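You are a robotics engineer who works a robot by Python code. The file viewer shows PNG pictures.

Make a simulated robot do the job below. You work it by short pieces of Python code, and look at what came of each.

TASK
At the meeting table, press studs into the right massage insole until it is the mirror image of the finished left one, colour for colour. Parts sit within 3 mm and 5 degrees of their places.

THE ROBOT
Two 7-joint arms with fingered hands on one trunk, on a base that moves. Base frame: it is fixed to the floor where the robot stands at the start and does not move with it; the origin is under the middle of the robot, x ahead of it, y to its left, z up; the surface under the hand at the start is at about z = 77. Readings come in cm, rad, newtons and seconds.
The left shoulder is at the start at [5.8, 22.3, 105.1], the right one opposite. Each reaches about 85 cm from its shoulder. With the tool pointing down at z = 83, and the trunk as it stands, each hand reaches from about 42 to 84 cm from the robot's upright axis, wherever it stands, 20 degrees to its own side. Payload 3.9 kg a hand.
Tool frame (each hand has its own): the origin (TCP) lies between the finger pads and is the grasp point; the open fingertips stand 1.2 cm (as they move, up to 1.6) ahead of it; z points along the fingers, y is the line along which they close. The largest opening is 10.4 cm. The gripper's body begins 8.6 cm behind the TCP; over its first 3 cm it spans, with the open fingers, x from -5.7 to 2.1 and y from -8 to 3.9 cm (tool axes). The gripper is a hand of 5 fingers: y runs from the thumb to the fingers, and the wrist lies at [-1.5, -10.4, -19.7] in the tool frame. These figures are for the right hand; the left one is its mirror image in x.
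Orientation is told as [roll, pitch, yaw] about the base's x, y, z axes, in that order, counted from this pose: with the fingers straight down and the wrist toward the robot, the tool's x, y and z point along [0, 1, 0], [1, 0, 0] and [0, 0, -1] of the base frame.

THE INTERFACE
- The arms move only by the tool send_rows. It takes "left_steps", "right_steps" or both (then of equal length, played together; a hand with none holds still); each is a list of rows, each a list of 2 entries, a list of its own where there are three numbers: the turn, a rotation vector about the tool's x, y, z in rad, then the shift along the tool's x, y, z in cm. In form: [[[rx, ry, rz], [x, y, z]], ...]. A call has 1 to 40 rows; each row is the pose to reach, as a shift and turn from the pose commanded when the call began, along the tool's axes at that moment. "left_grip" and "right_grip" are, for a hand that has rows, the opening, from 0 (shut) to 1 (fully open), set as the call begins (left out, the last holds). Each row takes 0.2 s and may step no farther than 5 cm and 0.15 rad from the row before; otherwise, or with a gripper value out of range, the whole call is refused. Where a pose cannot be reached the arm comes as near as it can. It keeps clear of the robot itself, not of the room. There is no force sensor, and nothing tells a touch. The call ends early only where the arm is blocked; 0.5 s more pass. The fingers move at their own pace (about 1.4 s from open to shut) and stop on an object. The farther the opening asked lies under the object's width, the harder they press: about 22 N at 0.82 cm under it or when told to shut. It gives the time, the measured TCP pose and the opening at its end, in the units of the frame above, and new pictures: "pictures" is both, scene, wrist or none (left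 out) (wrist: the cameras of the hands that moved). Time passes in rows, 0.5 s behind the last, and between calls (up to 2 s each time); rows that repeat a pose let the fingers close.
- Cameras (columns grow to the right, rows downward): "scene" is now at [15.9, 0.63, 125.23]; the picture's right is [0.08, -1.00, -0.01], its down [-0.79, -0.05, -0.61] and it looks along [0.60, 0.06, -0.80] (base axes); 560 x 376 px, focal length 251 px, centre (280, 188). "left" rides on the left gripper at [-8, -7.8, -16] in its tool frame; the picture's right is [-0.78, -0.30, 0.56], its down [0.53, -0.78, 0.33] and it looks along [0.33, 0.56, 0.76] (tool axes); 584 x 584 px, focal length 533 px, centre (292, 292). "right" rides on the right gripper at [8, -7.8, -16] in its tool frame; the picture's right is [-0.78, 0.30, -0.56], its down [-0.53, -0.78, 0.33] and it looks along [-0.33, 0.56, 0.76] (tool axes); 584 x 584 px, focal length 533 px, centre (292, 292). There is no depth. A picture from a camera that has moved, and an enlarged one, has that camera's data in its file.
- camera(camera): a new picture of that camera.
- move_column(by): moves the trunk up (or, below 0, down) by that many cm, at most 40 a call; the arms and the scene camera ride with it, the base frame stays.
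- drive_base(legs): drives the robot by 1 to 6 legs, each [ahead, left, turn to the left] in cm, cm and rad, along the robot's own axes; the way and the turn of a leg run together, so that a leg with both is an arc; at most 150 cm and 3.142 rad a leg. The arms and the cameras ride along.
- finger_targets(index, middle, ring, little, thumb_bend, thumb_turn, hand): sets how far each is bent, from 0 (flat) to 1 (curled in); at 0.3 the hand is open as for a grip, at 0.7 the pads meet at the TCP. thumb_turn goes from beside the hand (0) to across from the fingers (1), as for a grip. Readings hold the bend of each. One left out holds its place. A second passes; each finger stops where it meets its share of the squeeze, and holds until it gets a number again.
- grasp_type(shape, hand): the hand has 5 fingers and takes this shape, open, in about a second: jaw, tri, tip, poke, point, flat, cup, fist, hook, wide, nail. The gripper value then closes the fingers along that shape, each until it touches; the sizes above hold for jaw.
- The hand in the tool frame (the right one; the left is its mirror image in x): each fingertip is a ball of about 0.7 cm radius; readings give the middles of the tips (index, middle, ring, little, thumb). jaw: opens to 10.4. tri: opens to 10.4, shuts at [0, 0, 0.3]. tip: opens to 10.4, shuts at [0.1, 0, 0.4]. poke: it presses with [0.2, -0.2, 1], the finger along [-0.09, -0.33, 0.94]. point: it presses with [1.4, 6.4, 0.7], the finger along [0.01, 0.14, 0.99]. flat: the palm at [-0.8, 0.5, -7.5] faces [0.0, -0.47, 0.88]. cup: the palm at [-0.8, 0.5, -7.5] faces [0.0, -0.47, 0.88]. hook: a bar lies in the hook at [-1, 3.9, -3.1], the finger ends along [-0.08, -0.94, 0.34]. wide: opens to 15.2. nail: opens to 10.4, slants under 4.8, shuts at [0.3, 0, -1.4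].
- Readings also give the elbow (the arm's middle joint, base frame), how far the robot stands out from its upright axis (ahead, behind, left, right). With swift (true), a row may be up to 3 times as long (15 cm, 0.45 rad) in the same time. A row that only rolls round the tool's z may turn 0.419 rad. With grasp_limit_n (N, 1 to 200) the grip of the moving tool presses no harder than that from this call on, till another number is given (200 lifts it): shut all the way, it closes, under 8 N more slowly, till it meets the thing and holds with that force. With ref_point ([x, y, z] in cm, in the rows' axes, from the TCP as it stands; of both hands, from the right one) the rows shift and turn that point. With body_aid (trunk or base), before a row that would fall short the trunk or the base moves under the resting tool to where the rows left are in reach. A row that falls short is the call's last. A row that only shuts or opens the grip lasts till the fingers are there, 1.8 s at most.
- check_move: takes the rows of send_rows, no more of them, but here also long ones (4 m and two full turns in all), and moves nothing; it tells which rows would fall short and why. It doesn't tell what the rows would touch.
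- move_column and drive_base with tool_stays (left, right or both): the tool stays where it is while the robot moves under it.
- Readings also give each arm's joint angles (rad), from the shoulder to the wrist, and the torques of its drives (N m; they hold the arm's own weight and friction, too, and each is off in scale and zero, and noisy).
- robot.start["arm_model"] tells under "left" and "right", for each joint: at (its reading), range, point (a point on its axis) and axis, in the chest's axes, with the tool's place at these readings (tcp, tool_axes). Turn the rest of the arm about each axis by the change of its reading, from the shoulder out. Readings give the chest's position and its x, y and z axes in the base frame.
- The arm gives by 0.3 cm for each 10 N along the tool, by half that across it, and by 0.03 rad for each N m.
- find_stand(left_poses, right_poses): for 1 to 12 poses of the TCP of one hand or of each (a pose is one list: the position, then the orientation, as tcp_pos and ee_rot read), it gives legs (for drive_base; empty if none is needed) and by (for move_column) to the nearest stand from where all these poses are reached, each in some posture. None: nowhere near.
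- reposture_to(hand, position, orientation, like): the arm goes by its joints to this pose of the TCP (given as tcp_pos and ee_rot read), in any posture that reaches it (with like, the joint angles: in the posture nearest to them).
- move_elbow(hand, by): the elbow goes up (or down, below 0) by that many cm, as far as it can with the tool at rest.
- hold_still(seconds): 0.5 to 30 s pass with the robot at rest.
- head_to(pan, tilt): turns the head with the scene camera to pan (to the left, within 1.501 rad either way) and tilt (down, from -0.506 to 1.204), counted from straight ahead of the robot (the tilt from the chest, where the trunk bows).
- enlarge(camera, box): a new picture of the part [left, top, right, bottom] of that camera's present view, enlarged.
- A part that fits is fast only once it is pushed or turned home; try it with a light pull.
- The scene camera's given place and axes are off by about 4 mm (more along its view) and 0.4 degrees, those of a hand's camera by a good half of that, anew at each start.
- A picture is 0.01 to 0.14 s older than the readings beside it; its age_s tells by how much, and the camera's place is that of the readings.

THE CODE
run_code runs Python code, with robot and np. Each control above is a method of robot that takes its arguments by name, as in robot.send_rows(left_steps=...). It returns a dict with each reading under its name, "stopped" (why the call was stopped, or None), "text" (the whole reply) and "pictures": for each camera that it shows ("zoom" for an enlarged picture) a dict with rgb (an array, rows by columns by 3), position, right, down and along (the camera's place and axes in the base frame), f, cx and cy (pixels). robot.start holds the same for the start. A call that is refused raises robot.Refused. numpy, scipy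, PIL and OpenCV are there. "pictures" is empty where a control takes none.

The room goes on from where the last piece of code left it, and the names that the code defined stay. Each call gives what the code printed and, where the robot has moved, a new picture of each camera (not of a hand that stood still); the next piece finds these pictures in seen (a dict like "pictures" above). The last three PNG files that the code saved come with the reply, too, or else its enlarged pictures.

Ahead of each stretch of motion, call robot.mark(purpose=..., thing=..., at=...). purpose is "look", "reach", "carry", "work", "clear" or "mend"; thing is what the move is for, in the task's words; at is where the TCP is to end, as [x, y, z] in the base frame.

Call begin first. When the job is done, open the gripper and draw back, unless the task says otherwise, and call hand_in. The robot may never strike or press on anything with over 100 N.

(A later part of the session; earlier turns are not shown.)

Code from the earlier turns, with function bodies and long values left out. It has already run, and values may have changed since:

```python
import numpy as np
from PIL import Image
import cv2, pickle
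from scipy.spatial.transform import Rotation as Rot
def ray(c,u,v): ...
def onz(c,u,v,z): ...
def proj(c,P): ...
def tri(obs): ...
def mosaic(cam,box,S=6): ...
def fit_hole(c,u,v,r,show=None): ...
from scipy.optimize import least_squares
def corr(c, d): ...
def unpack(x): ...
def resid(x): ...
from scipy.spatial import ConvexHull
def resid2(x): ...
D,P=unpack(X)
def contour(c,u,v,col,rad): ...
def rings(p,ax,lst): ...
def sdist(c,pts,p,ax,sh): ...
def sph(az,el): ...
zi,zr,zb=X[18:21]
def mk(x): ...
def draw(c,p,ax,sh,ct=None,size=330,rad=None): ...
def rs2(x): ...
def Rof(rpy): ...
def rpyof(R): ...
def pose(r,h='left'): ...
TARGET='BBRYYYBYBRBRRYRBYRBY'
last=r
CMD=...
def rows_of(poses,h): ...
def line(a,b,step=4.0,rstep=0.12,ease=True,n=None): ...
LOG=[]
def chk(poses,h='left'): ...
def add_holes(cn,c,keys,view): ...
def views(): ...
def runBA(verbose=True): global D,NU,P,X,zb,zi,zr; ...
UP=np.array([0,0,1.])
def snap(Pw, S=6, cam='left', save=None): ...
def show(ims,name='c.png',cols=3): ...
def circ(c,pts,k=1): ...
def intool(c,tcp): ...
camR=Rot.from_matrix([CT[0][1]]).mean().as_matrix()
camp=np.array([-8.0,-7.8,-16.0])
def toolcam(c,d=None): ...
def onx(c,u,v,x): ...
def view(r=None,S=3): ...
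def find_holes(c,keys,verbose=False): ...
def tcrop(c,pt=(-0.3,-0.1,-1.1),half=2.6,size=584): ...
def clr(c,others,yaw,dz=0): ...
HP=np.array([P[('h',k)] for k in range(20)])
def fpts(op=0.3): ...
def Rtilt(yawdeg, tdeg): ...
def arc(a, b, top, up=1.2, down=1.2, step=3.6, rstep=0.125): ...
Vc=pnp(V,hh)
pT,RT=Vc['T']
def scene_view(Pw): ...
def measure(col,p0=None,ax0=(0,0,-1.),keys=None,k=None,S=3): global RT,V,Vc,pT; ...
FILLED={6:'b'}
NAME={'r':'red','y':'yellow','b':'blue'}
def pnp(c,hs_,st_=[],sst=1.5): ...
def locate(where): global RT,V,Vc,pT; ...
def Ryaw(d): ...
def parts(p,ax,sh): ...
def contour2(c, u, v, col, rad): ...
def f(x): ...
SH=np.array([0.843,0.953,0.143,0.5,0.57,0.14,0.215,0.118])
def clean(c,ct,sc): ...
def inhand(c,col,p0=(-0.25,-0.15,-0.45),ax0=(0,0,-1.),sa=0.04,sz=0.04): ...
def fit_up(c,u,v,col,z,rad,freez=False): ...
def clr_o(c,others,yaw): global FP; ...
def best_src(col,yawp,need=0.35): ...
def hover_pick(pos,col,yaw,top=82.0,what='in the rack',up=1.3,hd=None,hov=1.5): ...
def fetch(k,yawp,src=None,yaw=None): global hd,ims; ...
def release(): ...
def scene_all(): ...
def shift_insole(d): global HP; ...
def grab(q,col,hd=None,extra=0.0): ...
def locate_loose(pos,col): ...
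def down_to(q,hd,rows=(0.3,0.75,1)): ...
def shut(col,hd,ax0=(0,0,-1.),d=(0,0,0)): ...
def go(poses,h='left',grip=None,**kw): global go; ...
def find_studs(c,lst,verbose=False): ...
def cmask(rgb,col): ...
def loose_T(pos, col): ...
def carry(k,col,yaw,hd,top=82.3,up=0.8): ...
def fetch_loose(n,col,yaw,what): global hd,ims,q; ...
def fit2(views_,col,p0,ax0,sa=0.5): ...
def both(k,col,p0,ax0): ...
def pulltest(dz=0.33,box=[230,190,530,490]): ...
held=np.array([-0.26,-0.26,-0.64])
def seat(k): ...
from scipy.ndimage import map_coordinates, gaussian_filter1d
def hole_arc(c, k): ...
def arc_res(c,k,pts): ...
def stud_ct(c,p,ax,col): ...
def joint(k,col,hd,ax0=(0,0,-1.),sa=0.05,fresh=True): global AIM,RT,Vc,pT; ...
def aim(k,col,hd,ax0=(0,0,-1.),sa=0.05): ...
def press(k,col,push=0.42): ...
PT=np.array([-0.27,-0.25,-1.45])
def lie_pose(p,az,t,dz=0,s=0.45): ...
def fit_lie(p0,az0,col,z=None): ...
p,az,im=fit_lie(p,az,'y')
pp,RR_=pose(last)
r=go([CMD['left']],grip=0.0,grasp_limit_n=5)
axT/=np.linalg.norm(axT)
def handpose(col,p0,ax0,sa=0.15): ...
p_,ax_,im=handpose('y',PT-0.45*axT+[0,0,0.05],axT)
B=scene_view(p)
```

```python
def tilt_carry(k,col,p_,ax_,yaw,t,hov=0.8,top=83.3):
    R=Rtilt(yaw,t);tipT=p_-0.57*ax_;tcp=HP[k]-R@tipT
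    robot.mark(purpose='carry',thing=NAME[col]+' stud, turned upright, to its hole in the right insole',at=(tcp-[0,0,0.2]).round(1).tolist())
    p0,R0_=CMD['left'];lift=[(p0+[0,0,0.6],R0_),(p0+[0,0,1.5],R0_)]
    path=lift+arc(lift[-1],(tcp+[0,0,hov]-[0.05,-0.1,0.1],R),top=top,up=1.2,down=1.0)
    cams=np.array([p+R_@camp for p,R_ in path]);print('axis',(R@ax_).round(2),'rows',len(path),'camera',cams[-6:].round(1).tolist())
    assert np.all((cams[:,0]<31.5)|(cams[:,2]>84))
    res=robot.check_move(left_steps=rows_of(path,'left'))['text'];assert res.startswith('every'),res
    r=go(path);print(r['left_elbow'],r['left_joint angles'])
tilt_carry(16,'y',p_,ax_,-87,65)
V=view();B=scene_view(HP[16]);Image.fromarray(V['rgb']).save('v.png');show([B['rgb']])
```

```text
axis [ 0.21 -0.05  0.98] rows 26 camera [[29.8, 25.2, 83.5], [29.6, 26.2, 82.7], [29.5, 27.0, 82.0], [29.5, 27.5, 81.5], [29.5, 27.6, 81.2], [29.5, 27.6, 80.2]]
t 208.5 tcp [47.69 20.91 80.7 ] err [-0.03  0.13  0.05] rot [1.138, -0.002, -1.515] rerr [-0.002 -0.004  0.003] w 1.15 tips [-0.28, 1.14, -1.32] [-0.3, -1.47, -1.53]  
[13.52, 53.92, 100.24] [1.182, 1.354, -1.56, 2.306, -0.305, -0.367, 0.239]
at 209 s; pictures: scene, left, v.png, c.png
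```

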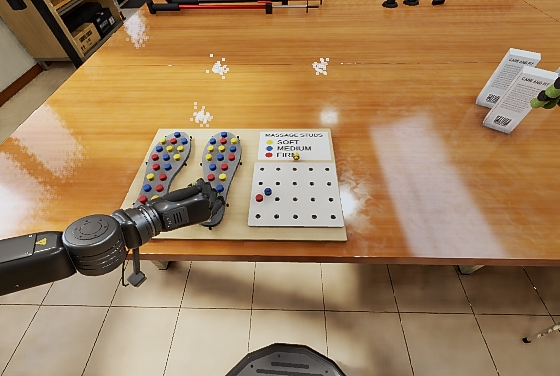

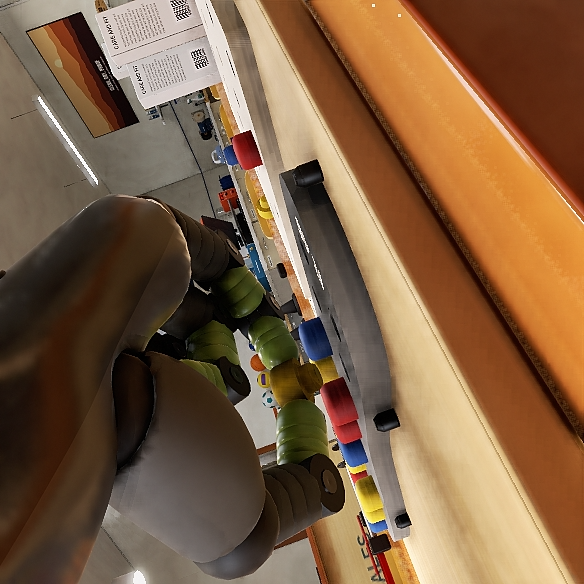

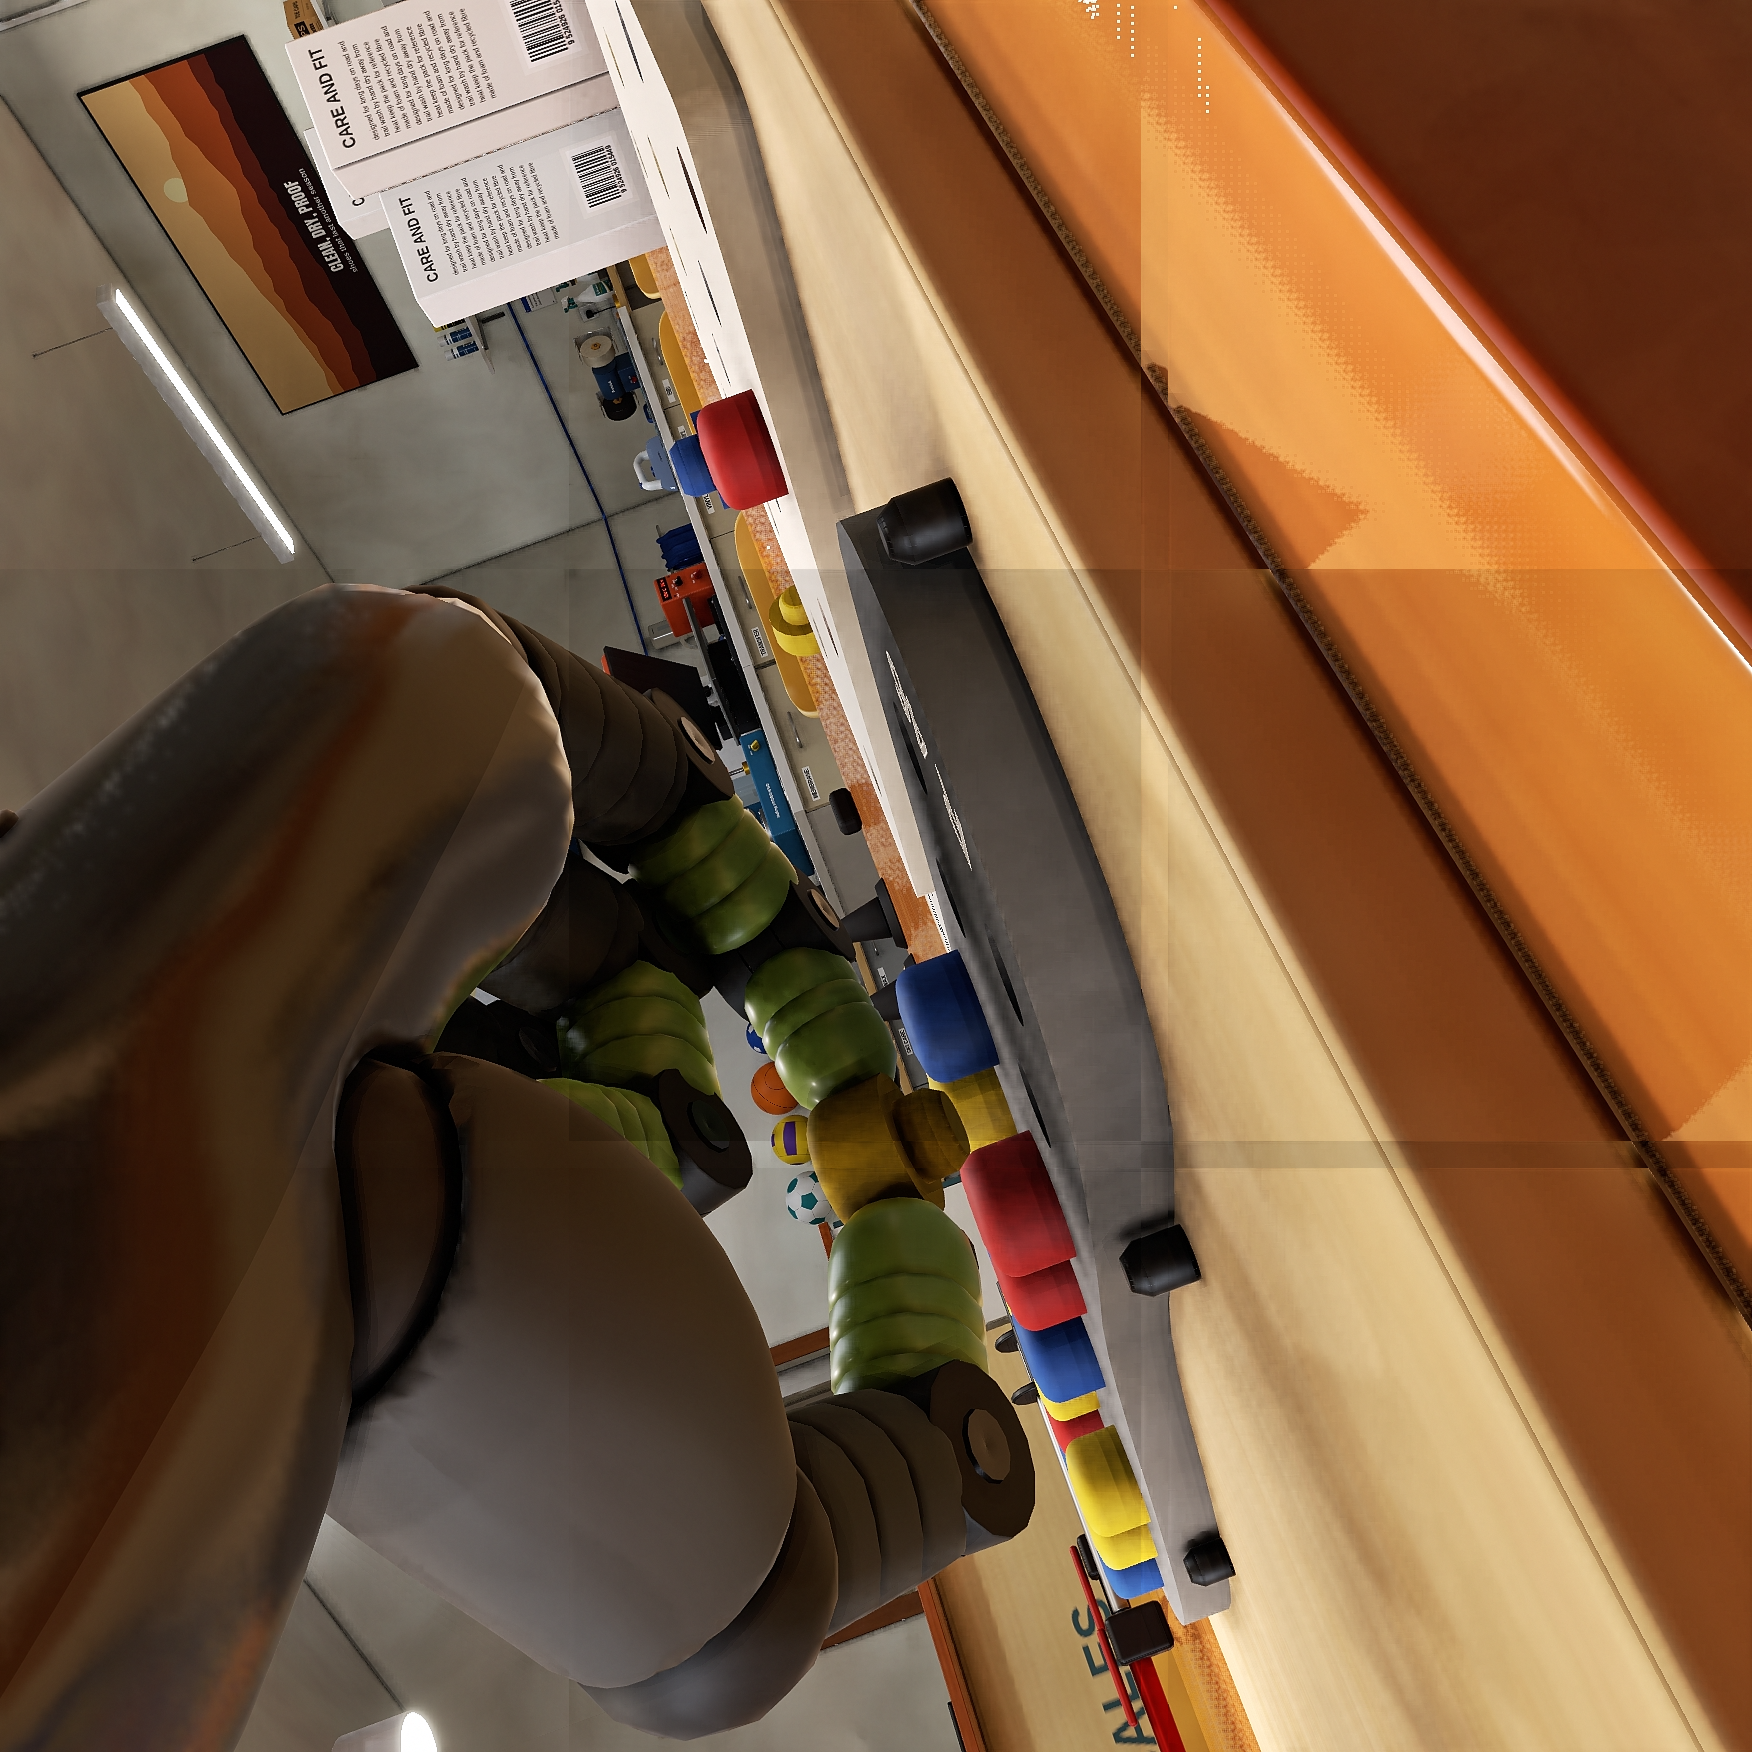

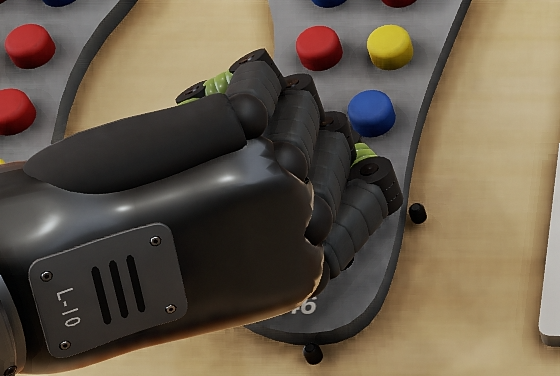

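```python
def sil(c,p,ax,n=70,stem=False):
    # outline samples as 3D points with outward image normals
    ps=parts(p,ax,SH)[:2 if stem else 1];hs_=[];out=[]
    for q in ps:w=proj(c,q);hs_.append((ConvexHull(w),w,q))
    for i,(h,w,q) in enumerate(hs_):
        v=h.vertices;W=w[v];Q=q[v];seg=np.linalg.norm(np.roll(W,-1,0)-W,axis=1);cum=np.r_[0,np.cumsum(seg)]
        for s in np.linspace(0,cum[-1],n if i==0 else n*2//3,endpoint=False):
            j=np.searchsorted(cum,s,side='right')-1;t=(s-cum[j])/seg[j];j2=(j+1)%len(v)
            u=W[j]*(1-t)+W[j2]*t;d=(W[j2]-W[j])/seg[j];nn=np.array([d[1],-d[0]])
            if nn@(u-W.mean(0))<0:nn=-nn
            if any((o_[0].equations[:,:2]@u+o_[0].equations[:,2]).max()<2 for m,o_ in enumerate(hs_) if m!=i):continue
            out.append((Q[j]*(1-t)+Q[j2]*t,u,nn))
    return out,[h for h,_,_ in hs_]
def edge(rgb,u,nn,col,Rr):
    s=np.arange(-Rr-4,Rr+4.01,0.5);pp=u+np.outer(s,nn)
    if pp.min()<1 or pp[:,0].max()>rgb.shape[1]-2 or pp[:,1].max()>rgb.shape[0]-2:return None
    pr=cv2.remap(rgb,(pp[:,0:1]-.5).astype(np.float32),(pp[:,1:2]-.5).astype(np.float32),cv2.INTER_LINEAR)[:,0]
    m=cmask(pr[None],col)[0];L=np.log(pr.astype(float)+12);g=np.linalg.norm(gaussian_filter1d(L,1.6,axis=0,order=1),axis=1)
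    best=None
    for i in range(8,len(s)-8):
        if g[i]>=g[i-1] and g[i]>g[i+1] and g[i]>0.025 and m[i-8:i-3].all():
            o=pr[i+5].astype(int)
            if o[1]>o[0]*1.0 and o[1]>o[2]*1.3:continue   # finger in front
            sc_=g[i]*np.exp(-0.5*(s[i]/(0.6*Rr))**2)
            if best is None or sc_>best[0]:
                den=g[i-1]-2*g[i]+g[i+1];best=(sc_,s[i]+0.25*(g[i-1]-g[i+1])/den)
    return None if best is None else u+nn*best[1]
def side_fit(k,col,p_,ax_,extra=(),d0=None,hand_only=False):
    global Vc,pT,RT,AIM
    c0=corr(V,D['left']);rgb=V['rgb'];T=toolcam(V)
    marks=[(HP[j],cj) for j,cj in FILLED.items()]+list(extra)
    d=np.zeros(6) if d0 is None else d0
    for Rr in (22,14,8,4,3):
        c=corr(c0,d);order=sorted(marks,key=lambda m:np.linalg.norm(m[0]-c['position']))
        occ=sil(T,p_,ax_,stem=True)[1];O=[]
        for pos,cj in order:
            if np.dot(pos-c['position'],c['along'])<6:continue
            S_,h=sil(c,pos,UP,50)
            for Q,u,nn in S_:
                if any((o_.equations[:,:2]@u+o_.equations[:,2]).max()<Rr*0.5+3 for o_ in occ):continue
                e=edge(rgb,u,nn,cj,Rr)
                if e is not None:O.append((Q,e,nn))
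            occ+=h
        Qs=np.array([o_[0] for o_ in O]);E=np.array([o_[1] for o_ in O]);N=np.array([o_[2] for o_ in O])
        def f(x):
            r_=((proj(corr(c0,x),Qs)-E)*N).sum(1)/(Rr/5);return np.r_[np.sign(r_)*np.sqrt(np.log1p(r_*r_))*0.7,x/([.12]*3+[.003]*3)]
        s=least_squares(f,d,x_scale=[.05]*3+[.002]*3);d=s.x
    c=corr(c0,d);res=np.median(abs(((proj(c,Qs)-E)*N).sum(1)));sd=np.sqrt(np.diag(np.linalg.inv(s.jac.T@s.jac)))
    e1=np.cross(ax_,[0,1.,0]);e1/=np.linalg.norm(e1);e2=np.cross(e1,ax_);x=np.zeros(5);ray_=(p_-camp)/np.linalg.norm(p_-camp)
    def mk(x):
        ax=ax_+e1*x[3]+e2*x[4];ax/=np.linalg.norm(ax);return p_+0.45*ax_+x[:3]-0.45*ax,ax
    for Rr in (10,6,3):
        S_,_=sil(T,*mk(x),70,True);E2=[edge(rgb,u,nn,col,Rr) for Q,u,nn in S_];E2=np.array([e for e in E2 if e is not None])
        def f(x):
            r_=sdist(T,E2,*mk(x),SH)/(Rr/5);return np.r_[np.sign(r_)*np.sqrt(np.log1p(r_*r_))*0.7,x[:3]@ray_/0.04,x[:3]/0.15,x[3:]/0.1]
        x=least_squares(f,x).x
    p_,ax_=mk(x);RT=np.array([c['right'],c['down'],c['along']]).T@camR.T;pT=c['position']-RT@camp;Vc=c
    pw=pT+RT@p_;aw=RT@ax_;AIM=(pw,aw,p_,ax_)
    print('edges',len(O),round(res,2),'d',d.round(3),'sd',sd[:3].round(3),'T-cmd',(pT-CMD['left'][0]).round(2),'T-read',(pT-V['tcp'][0]).round(2))
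    print('in hand',p_.round(2),ax_.round(3),len(E2),'| stem tip - hole',(pw-0.57*aw-HP[k]).round(2),'axis',aw.round(2))
    im=cv2.resize(rgb,None,fx=2,fy=2,interpolation=cv2.INTER_CUBIC);im=(255*(im/255.)**0.7).astype(np.uint8)
    def pl(w,colr):cv2.polylines(im,[np.round((w*2-.5)*16).astype(np.int32)],True,colr,1,cv2.LINE_AA,4)
    for pos,cj in marks:
        if np.linalg.norm(pos-HP[k])<7.5:w=proj(c,parts(pos,UP,SH)[0]);pl(w[ConvexHull(w).vertices],(0,255,255))
    for j in range(20):
        if j not in FILLED:pl(proj(c,rings(HP[j],UP,[(0.521,0)])),(0,255,255))
    for q_ in parts(pw,aw,SH):w=proj(c,q_);pl(w[ConvexHull(w).vertices],(0,255,0))
    for e in np.r_[E,E2]:cv2.circle(im,tuple((e*2).astype(int)),1,(255,0,255),-1)
    u=proj(c,HP[k]+[0,0,.5])*2;up=proj(c,HP[k]+[0,0,1.5])*2-u;ang=np.degrees(np.arctan2(up[0],-up[1]))
    M=cv2.getRotationMatrix2D((float(u[0]),float(u[1])),ang,1);M[:,2]+=[800-u[0],330-u[1]]
    show([cv2.warpAffine(im,M,(1600,600),flags=cv2.INTER_LINEAR)])
    return p_,ax_
p_,ax_=side_fit(16,'y',p_,ax_)
_=side_fit(16,'y',p_,ax_,extra=[(P[('r',(2,0))],'r')])
```

```text
edges 253 0.35 d [-0.002 -0.099 -0.101  0.005 -0.004 -0.001] sd [0.013 0.01  0.022] T-cmd [-0.02 -0.2   0.19] T-read [ 0.02 -0.33  0.14]
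in hand [-0.78 -0.3  -1.23] [ 0.971 -0.014 -0.239] 46 | stem tip - hole [-0.   -0.12  0.86] axis [0.19 0.03 0.98]
edges 277 0.64 d [-0.06  -0.082  0.192  0.003  0.002  0.004] sd [0.012 0.01  0.009] T-cmd [ 0.26 -0.3   0.18] T-read [ 0.29 -0.43  0.13]
in hand [-0.77 -0.29 -1.21] [ 0.97  -0.019 -0.243] 45 | stem tip - hole [ 0.3  -0.22  0.85] axis [0.18 0.03 0.98]
at 209 s; pictures: c.png
```

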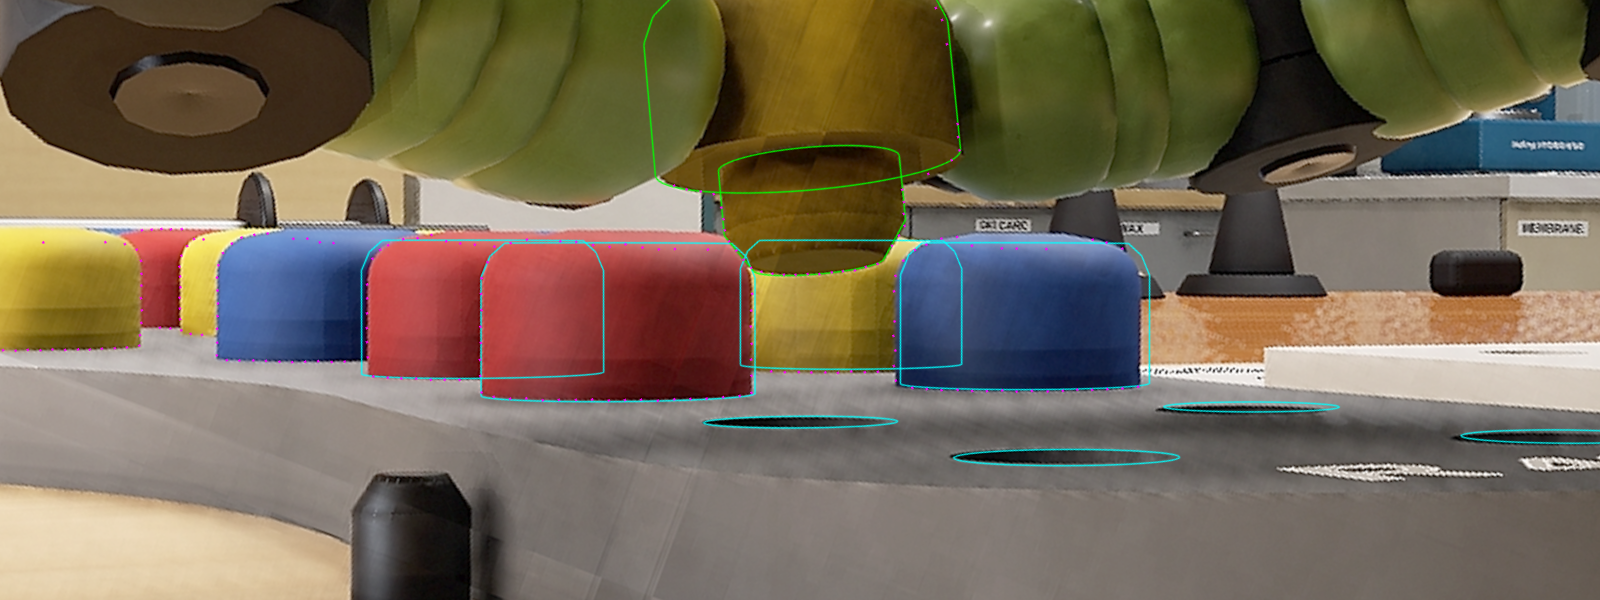

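```python
def parts(p,ax,sh):
    Rh,Hh,ch,rs_,ls,cs_,cv,bl=sh
    return [rings(p,ax,[(Rh,0),(Rh,Hh-cv),(Rh-ch*(0.5-bl),Hh-cv*(0.5-bl)),(Rh-ch,Hh),(0.55,Hh+0.06)]),rings(p,ax,[(rs_,0),(rs_,-ls+cs_*1.5),(rs_-cs_,-ls)])]
def update_insole():
    global HP
    b,out=scene_all();rk=np.mean([v for k_,v in out.items() if k_[0]=='r'],0)
    A=[];Bp=[]
    for j in range(20):
        if j in FILLED:
            ct=stud_ct(b,HP[j],UP,FILLED[j])
            if len(ct)<60:continue
            s=least_squares(lambda x:sdist(b,ct,np.r_[x,zi],UP,SH),HP[j][:2],loss='cauchy',f_scale=0.5)
            if np.median(abs(s.fun))<0.45:A.append(HP[j][:2]);Bp.append(s.x-rk)
        elif ('h',j) in out:A.append(HP[j][:2]);Bp.append(HP[j][:2]+out[('h',j)]-rk)
    A=np.array(A);Bp=np.array(Bp);c=np.array([50,19.]);
    def tf(x,A):return (A-c)@np.array([[np.cos(x[2]),np.sin(x[2])],[-np.sin(x[2]),np.cos(x[2])]])+c+x[:2]
    s=least_squares(lambda x:(tf(x,A)-Bp).ravel(),np.zeros(3),loss='cauchy',f_scale=0.03);print(len(A),'insole move',s.x.round(4),'res',abs(s.fun).max().round(2),np.median(abs(s.fun)).round(3))
    for j in range(20):P[('h',j)]=np.r_[tf(s.x,HP[j][:2]),zi]
    HP=np.array([P[('h',k)] for k in range(20)])
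update_insole()
_=side_fit(16,'y',p_,ax_,extra=[(P[('r',(2,0))],'r')])
p_,ax_=side_fit(16,'y',p_,ax_)
```

```text
15 insole move [0.0091 0.1093 0.006 ] res 0.04 0.002
edges 306 0.56 d [-0.074 -0.123 -0.018 -0.001  0.003  0.004] sd [0.01  0.009 0.008] T-cmd [ 0.08 -0.15  0.18] T-read [ 0.12 -0.28  0.13]
in hand [-0.77 -0.28 -1.19] [ 0.961 -0.031 -0.274] 48 | stem tip - hole [ 0.16 -0.18  0.85] axis [0.15 0.04 0.99]
edges 265 0.39 d [-0.032 -0.124 -0.121 -0.001 -0.    -0.   ] sd [0.013 0.01  0.023] T-cmd [-0.01 -0.11  0.19] T-read [ 0.02 -0.24  0.14]
in hand [-0.77 -0.28 -1.19] [ 0.961 -0.031 -0.274] 48 | stem tip - hole [ 0.07 -0.14  0.85] axis [0.15 0.04 0.99]
at 209 s; pictures: c.png
```

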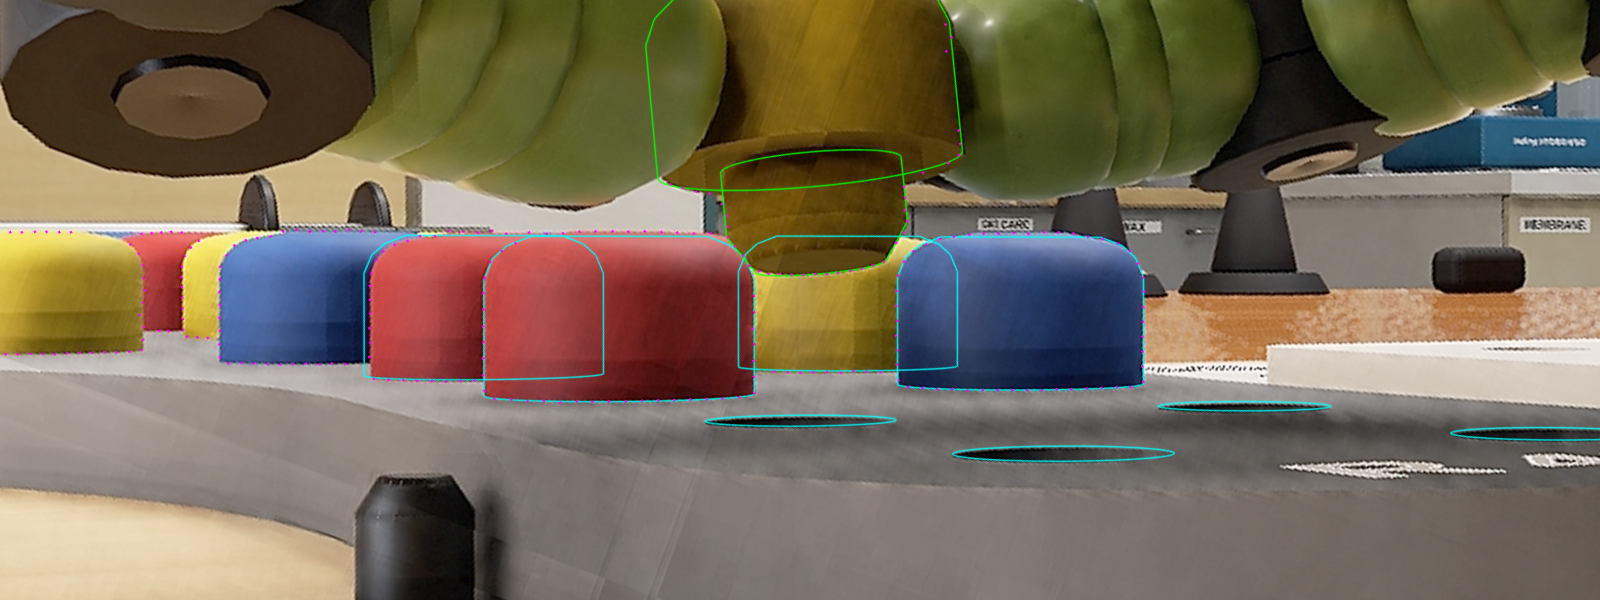

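```python
p0,R=CMD['left']
go([(p0+[-0.06,0.1,-0.4],R),(p0+[-0.06,0.1,-0.68],R)])
V=view()
_=side_fit(16,'y',p_,ax_,extra=[(P[('r',(2,0))],'r')])
p2,ax2=side_fit(16,'y',p_,ax_)
```

```text
t 209.2 tcp [47.78 20.99 80.  ] err [0.12 0.11 0.03] rot [1.138, -0.001, -1.517] rerr [-0.001 -0.004  0.001] w 1.15 tips [-0.28, 1.14, -1.32] [-0.3, -1.47, -1.53]  
edges 215 0.42 d [-0.115 -0.073  0.055  0.     0.004  0.005] sd [0.012 0.015 0.009] T-cmd [ 0.19 -0.19  0.14] T-read [ 0.07 -0.3   0.11]
in hand [-0.77 -0.28 -1.19] [ 0.968 -0.017 -0.251] 55 | stem tip - hole [ 0.19 -0.11  0.12] axis [0.18 0.02 0.98]
edges 165 0.3 d [-0.061 -0.086 -0.075  0.001 -0.     0.   ] sd [0.017 0.016 0.031] T-cmd [ 0.06 -0.15  0.14] T-read [-0.05 -0.26  0.11]
in hand [-0.77 -0.28 -1.19] [ 0.968 -0.017 -0.251] 55 | stem tip - hole [ 0.07 -0.07  0.12] axis [0.18 0.03 0.98]
at 209 s; pictures: scene, left, c.png
```

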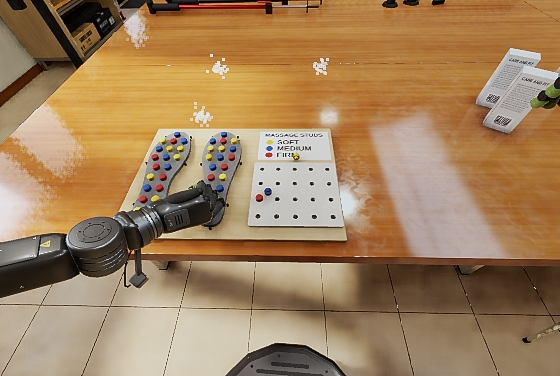

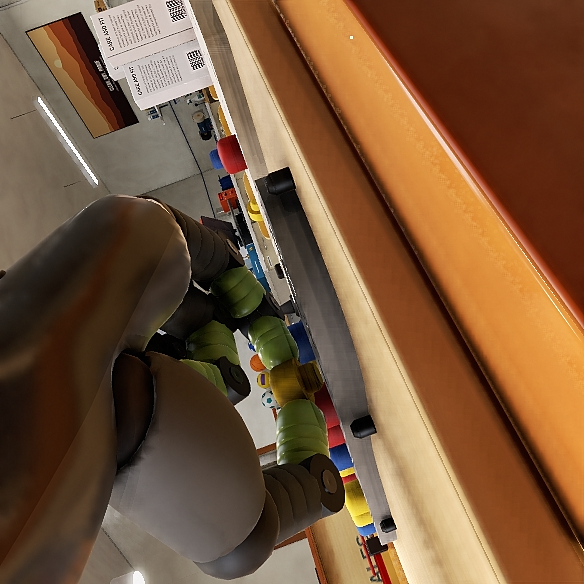

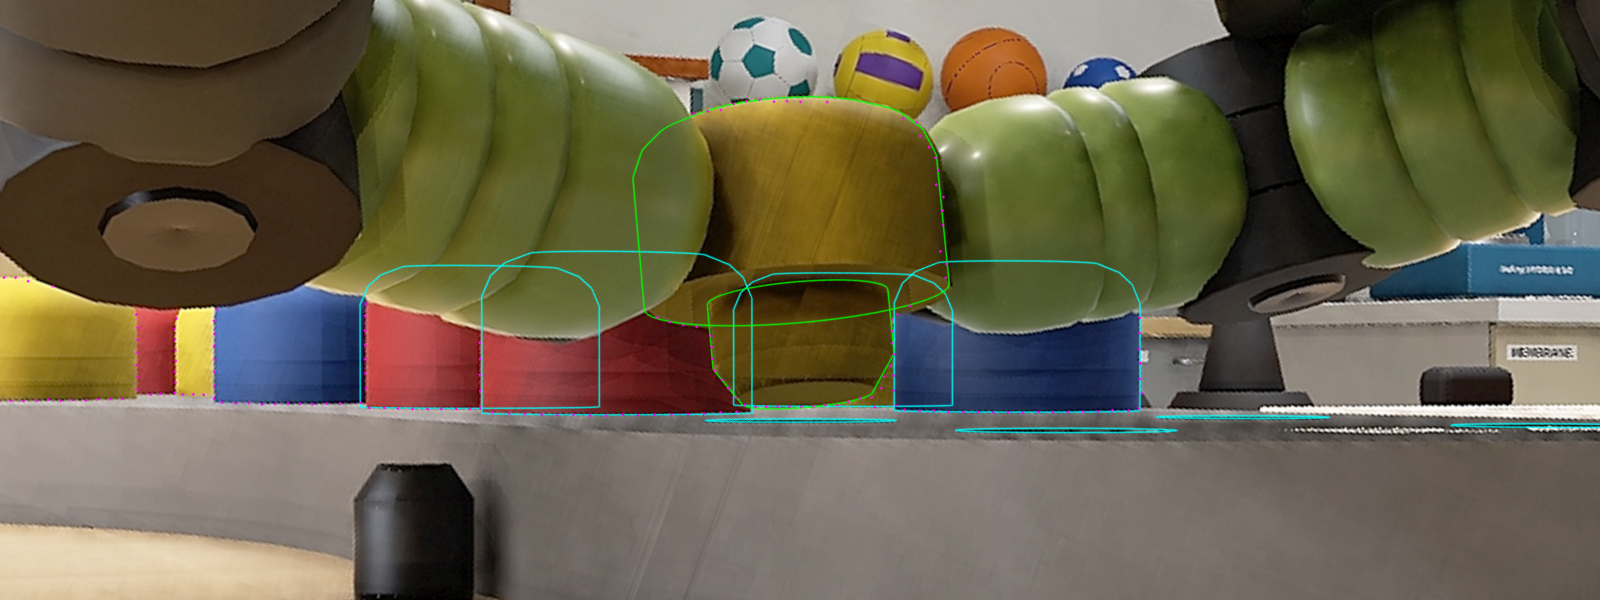

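```python
p0,R=CMD['left'];t0=np.array(last['left_joint torques'])
r=go([(p0+[-0.1,0.05,-0.05],R),(p0+[-0.1,0.05,-0.25],R),(p0+[-0.1,0.05,-0.44],R)]);print(np.array(r['left_joint torques'])-t0)
V=view()
p3,ax3=side_fit(16,'y',p2,ax2)
```

```text
t 210.1 tcp [47.67 20.92 79.62] err [ 0.11 -0.01  0.09] rot [1.138, -0.001, -1.517] rerr [-0.001 -0.004  0.001] w 1.15 tips [-0.28, 1.14, -1.32] [-0.3, -1.47, -1.53]  
[ 0.1  -0.16 -0.26  0.01  0.06 -0.27  0.01]
edges 125 0.29 d [-0.116  0.087 -0.107  0.004  0.002  0.008] sd [0.024 0.022 0.044] T-cmd [ 0.16 -0.2   0.13] T-read [ 0.05 -0.19  0.04]
in hand [-0.79 -0.29 -1.19] [ 0.97   0.018 -0.241] 31 | stem tip - hole [ 0.05 -0.04 -0.34] axis [ 0.19 -0.01  0.98]
at 210 s; pictures: scene, left, c.png
```

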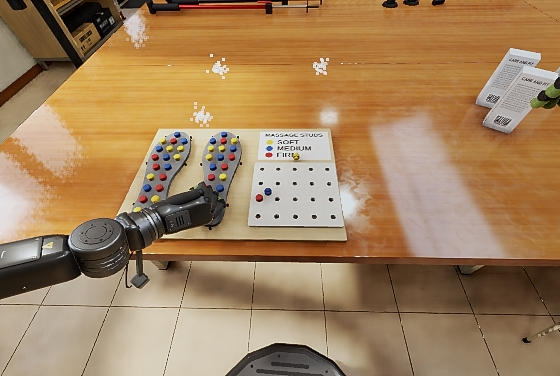

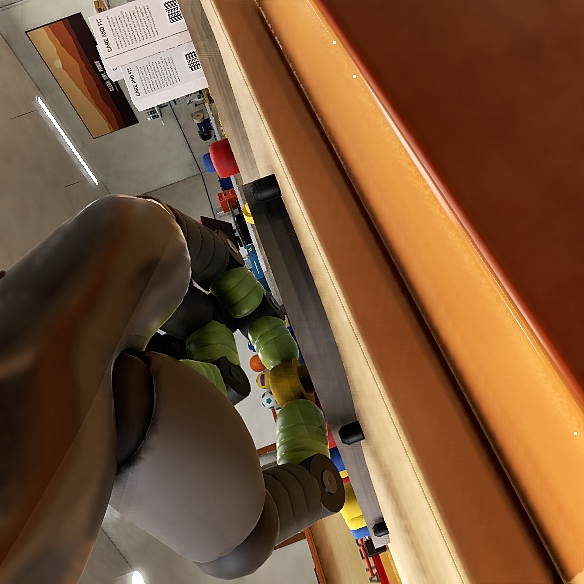

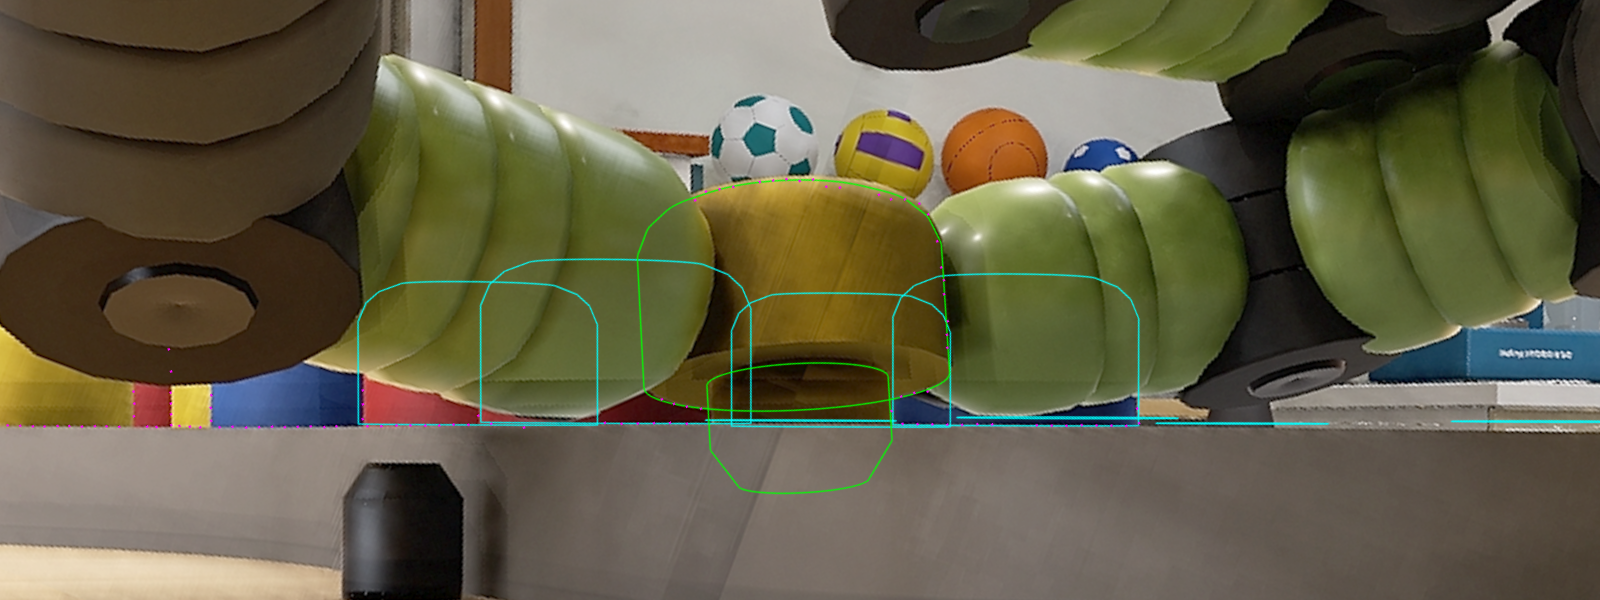

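```python
def side_look(k):
    c=robot.camera(camera='left')['pictures']['left'];z=robot.enlarge(camera='left',box=[225,305,375,455])['pictures']['zoom']
    M=cv2.getRotationMatrix2D((292,292),-72,1);return cv2.warpAffine((255*(z['rgb']/255.)**0.7).astype(np.uint8),M,(584,584))
i1=side_look(16)
robot.mark(purpose='work',thing='let the yellow stud drop in, then pinch it from above to press it home',at=(HP[16]-Ryaw(-87)@held).round(1).tolist())
p0,R=CMD['left']
r=go([(p0,R),(p0+[0,0,0.03],R)],grip=0.25)
show([i1,side_look(16)])
```

```text
t 211.7 tcp [47.76 20.99 79.63] err [0.2  0.06 0.07] rot [1.137, -0.002, -1.517] rerr [-0.002 -0.003  0.001] w 2.6 tips [-0.15, 2.13, -1.27] [-0.32, -2.12, -1.49]
at 212 s; pictures: scene, left, c.png
```

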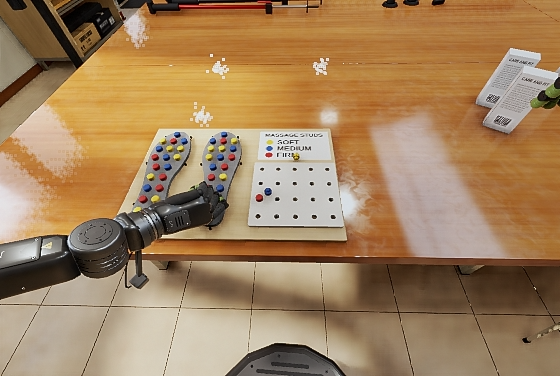

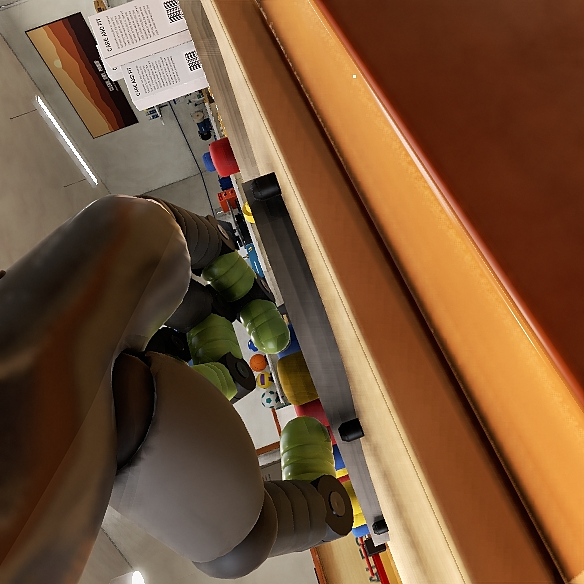

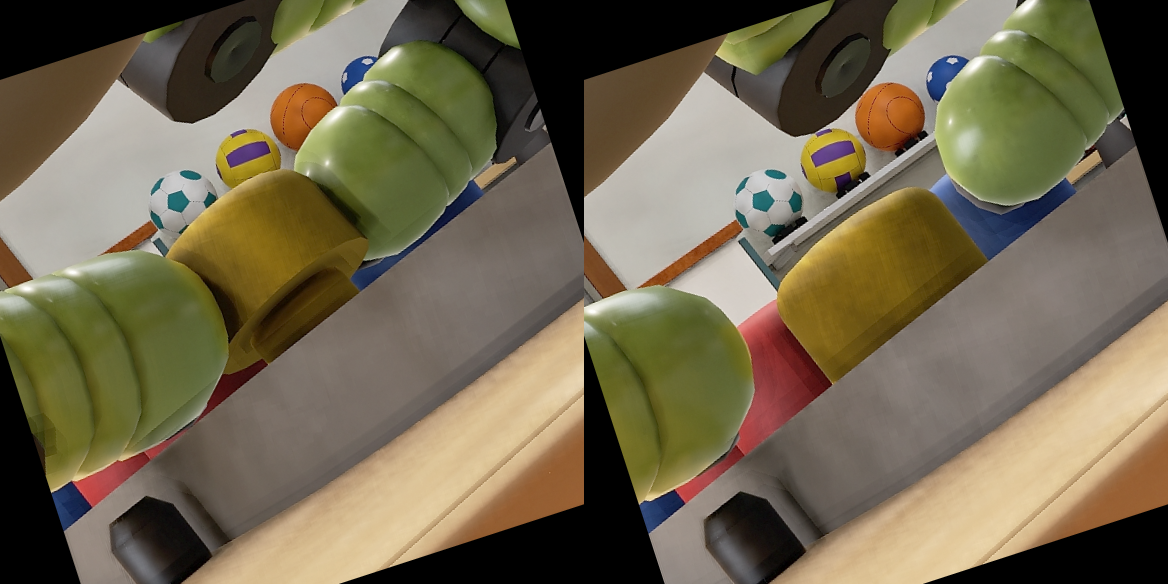

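```python
def swing(p1,R1_,lift=0.6,rstep=0.125):
    p0,R0_=CMD['left'];a=p0+R0_@PT;b=p1+R1_@PT;rv=Rot.from_matrix(R0_.T@R1_).as_rotvec()
    n=int(np.ceil(1.25*np.linalg.norm(rv)/rstep));out=[(p0+[0,0,lift],R0_)];a=a+[0,0,lift]
    for i in range(1,n+1):
        t=i/n;t=0.5*t+0.5*(3*t*t-2*t**3);R=R0_@Rot.from_rotvec(rv*t).as_matrix();out.append((a+(b-a)*t-R@PT,R))
    return out
def repress(k,yaw,toff=np.array([0.1,-0.18,0.12])):
    global AIM
    col=TARGET[k].lower();R=Ryaw(yaw)
    go(swing(HP[k]-R@held+[0,0,0.7]-toff,R))
    locate('insole');sc=Vc['f']/np.dot(HP[k]-Vc['position'],Vc['along'])
    q,e,ct=fit_up(Vc,*proj(Vc,HP[k]+[0,0,.45]),col,zi,1.5*sc);print('stud-hole',(q-HP[k]).round(2),round(e,2));ims=[draw(Vc,q,UP,SH,ct,size=440)];show(ims)
    assert np.linalg.norm(q-HP[k])<0.15
    down_to(q,held,rows=(0.55,1))
    ok,p_,im=shut(col,held);ims.append(im);show(ims);assert ok
    p0,R=CMD['left'];t0=np.array(last['left_joint torques'])
    robot.mark(purpose='work',thing='press the '+NAME[col]+' stud home',at=(p0+[0,0,0.1]).round(1).tolist())
    r=go([(p0-[0,0,0.3],R),(p0-[0,0,0.58],R)]);print('dtorque',(np.array(r['left_joint torques'])-t0).round(2))
    show(joint(k,col,p_,sa=0.1),'seat.png');off=AIM[0]-HP[k]
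    assert abs(off[2])<0.13 and np.hypot(*off[:2])<0.13
    FILLED[k]=col;release()
repress(16,-87)
```

```text
t 214.7 tcp [46.49 21.09 79.26] err [0.17 0.17 0.1 ] rot [-0.001, -0.001, -1.525] rerr [-0.001  0.001 -0.007] w 2.6 tips [-0.15, 2.13, -1.27] [-0.32, -2.12, -1.49]  
holes 2 studs 0 T [46.39 20.89 79.23] [-0.    -0.    -1.523] res 0.36 T-cmd [ 0.08 -0.03  0.06] T-read [-0.1  -0.2  -0.03]
stud-hole [-0.02 -0.03  0.  ] 0.49
delta [ 0.   -0.18 -0.64]
t 215.4 tcp [46.39 20.99 78.58] err [0.07 0.19 0.06] rot [0.004, 0.0, -1.524] rerr [ 0.    -0.004 -0.006] w 2.6 tips [-0.15, 2.13, -1.27] [-0.32, -2.12, -1.49]  
t 216.6 tcp [46.41 21.02 78.58] err [0.09 0.22 0.06] rot [0.004, 0.0, -1.522] rerr [ 0.    -0.004 -0.004] w 1.23 tips [-0.28, 1.22, -1.37] [-0.36, -1.61, -1.64]  
in hand [-0.26 -0.35 -0.62] [ 0.007  0.019 -1.   ] 0.31
t 217.4 tcp [46.41 20.88 78.42] err [0.09 0.08 0.48] rot [0.006, -0.004, -1.523] rerr [-0.004 -0.006 -0.005] w 1.12 tips [-0.28, 1.22, -1.37] [-0.21, -1.49, -1.51]  
dtorque [-3.51 -0.31 -2.56  1.1  -0.33 -0.08 -0.14]
holes 2 studs 0 T [46.46 20.63 78.41] [ 0.006 -0.003 -1.521] res 0.87 T-cmd [ 0.14 -0.16  0.47] T-read [ 0.05 -0.25 -0.01]
marks [(0, 's', 10, 41), (0, 's', 14, 45), (0, 'h', 17, 26), (0, 'h', 18, 78), (0, 'h', 19, 56), (1, 's', 13, 75), (1, 's', 15, 71), (1, 'h', 18, 90), (1, 'h', 19, 90)] 110
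JOINT T-cmd [ 0.11 -0.11  0.56] in hand [-0.26 -0.31 -0.72] underside [ 0. -0. -0.] stem tip - hole [ 0.    0.   -0.57] axis [ 0.01 -0.01  1.  ]
t 218.3 tcp [46.47 20.85 78.42] err [0.15 0.05 0.03] rot [0.002, 0.0, -1.523] rerr [ 0.    -0.002 -0.005] w 2.17 tips [-0.31, 1.54, -1.39] [-0.28, -2.11, -1.5]
at 218 s; pictures: scene, left, c.png, seat.png
```

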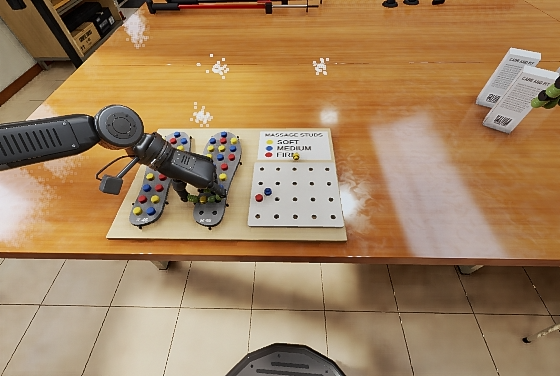

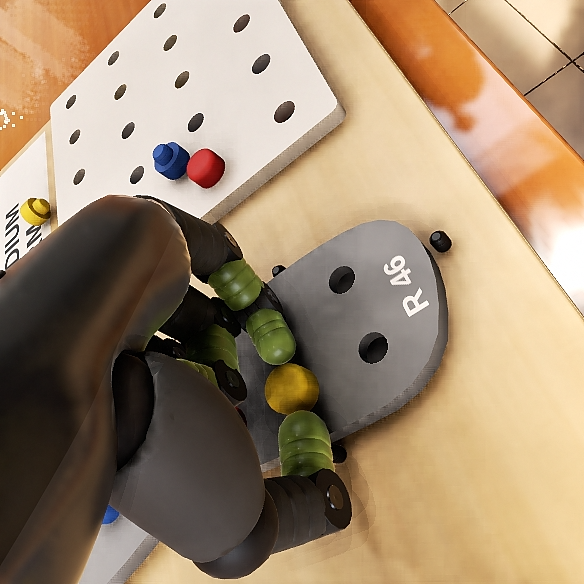

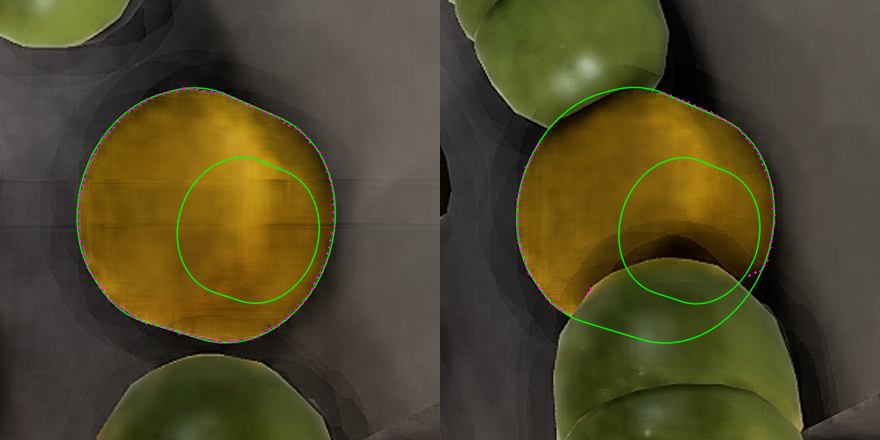

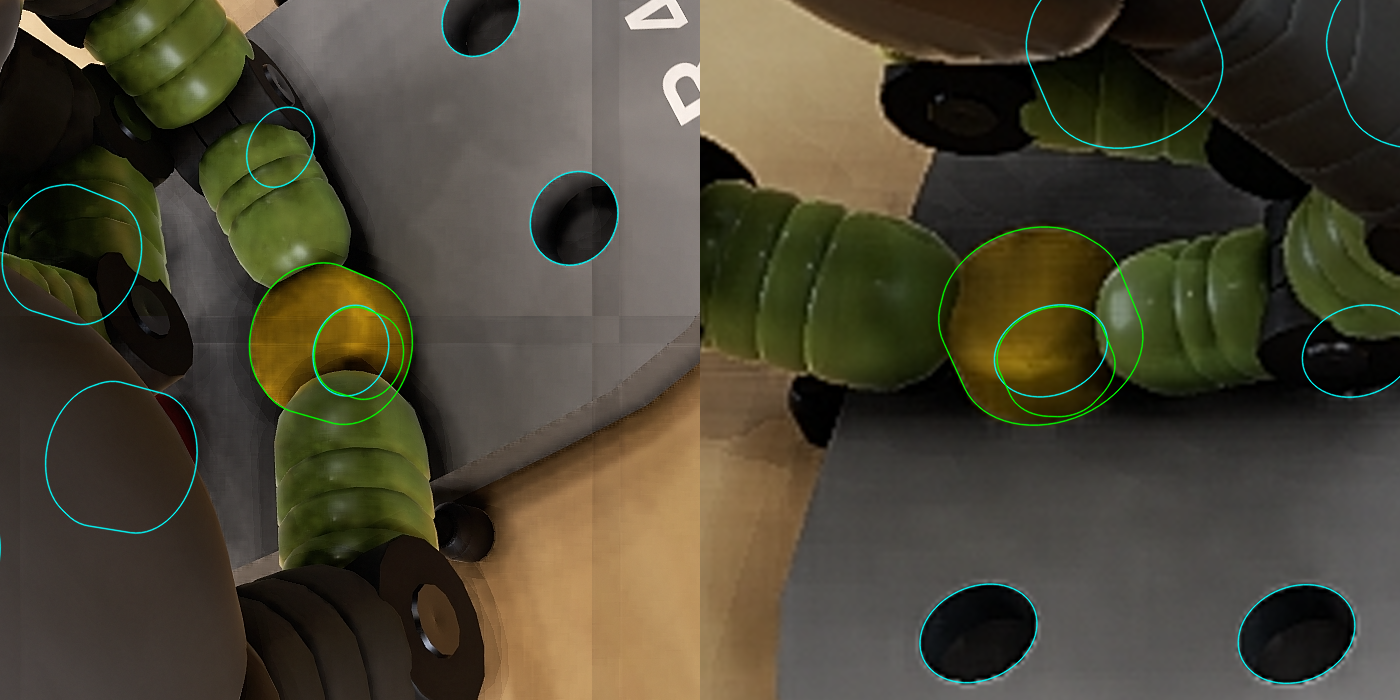

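```python
TOFF=np.array([0.08,-0.12,0.08])
fetch(17,-45,src=(2,0),yaw=-104)
```

```text
t 220.2 tcp [47.82  8.53 80.16] err [ 0.24 -0.02  0.33] rot [-0.002, 0.004, -1.819] rerr [ 0.004  0.001 -0.004] w 2.5 tips [-0.22, 2.01, -1.49] [-0.22, -1.97, -1.49]  
holes 5 studs 1 T [47.71  8.45 80.11] [-1.000e-03  3.000e-03 -1.819e+00] res 0.19 T-cmd [ 0.13 -0.1   0.28] T-read [-0.11 -0.08 -0.05]
stud-hole [-0.01  0.    0.  ] 0.35
delta [-0.06 -0.01 -1.7 ]
t 221.1 tcp [47.58  8.58 78.42] err [0.04 0.04 0.29] rot [-0.002, 0.002, -1.817] rerr [ 0.002  0.001 -0.002] w 2.55 tips [-0.22, 2.01, -1.49] [-0.22, -1.97, -1.49]  
t 222.6 tcp [47.55  8.6  78.42] err [0.01 0.06 0.29] rot [-0.002, 0.002, -1.817] rerr [ 0.002  0.001 -0.002] w 1.18 tips [-0.3, 1.32, -1.4] [-0.29, -1.42, -1.5]  
[14.51, 1.19, 4.97, -1.94, 0.1, 0.57, 0.11]
in hand [-0.18 -0.24 -0.66] [ 0.003  0.013 -1.   ] 0.29
t 226.0 tcp [46.47 18.28 79.25] err [-0.04  0.1  -0.22] rot [0.001, 0.003, -0.786] rerr [ 0.003  0.001 -0.001] w 1.17 tips [-0.3, 1.32, -1.4] [-0.29, -1.42, -1.5]  
holes 2 studs 0 T [46.55 18.25 79.28] [ 0.003  0.004 -0.783] res 0.61 T-cmd [ 0.04  0.07 -0.18] T-read [ 0.08 -0.03  0.03]
marks [(0, 's', 11, 24), (0, 's', 15, 22), (0, 's', 16, 31), (0, 'h', 17, 20), (0, 'h', 18, 90), (0, 'h', 19, 90), (1, 's', 14, 61), (1, 's', 15, 21), (1, 's', 16, 64), (1, 'h', 17, 33), (1, 'h', 18, 90), (1, 'h', 19, 90)] 114
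JOINT T-cmd [ 0.01  0.06 -0.13] in hand [-0.21 -0.27 -0.72] underside [-0.11  0.18  0.83] stem tip - hole [-0.12  0.18  0.26] axis [ 0.01 -0.    1.  ]
at 226 s; pictures: scene, left
```

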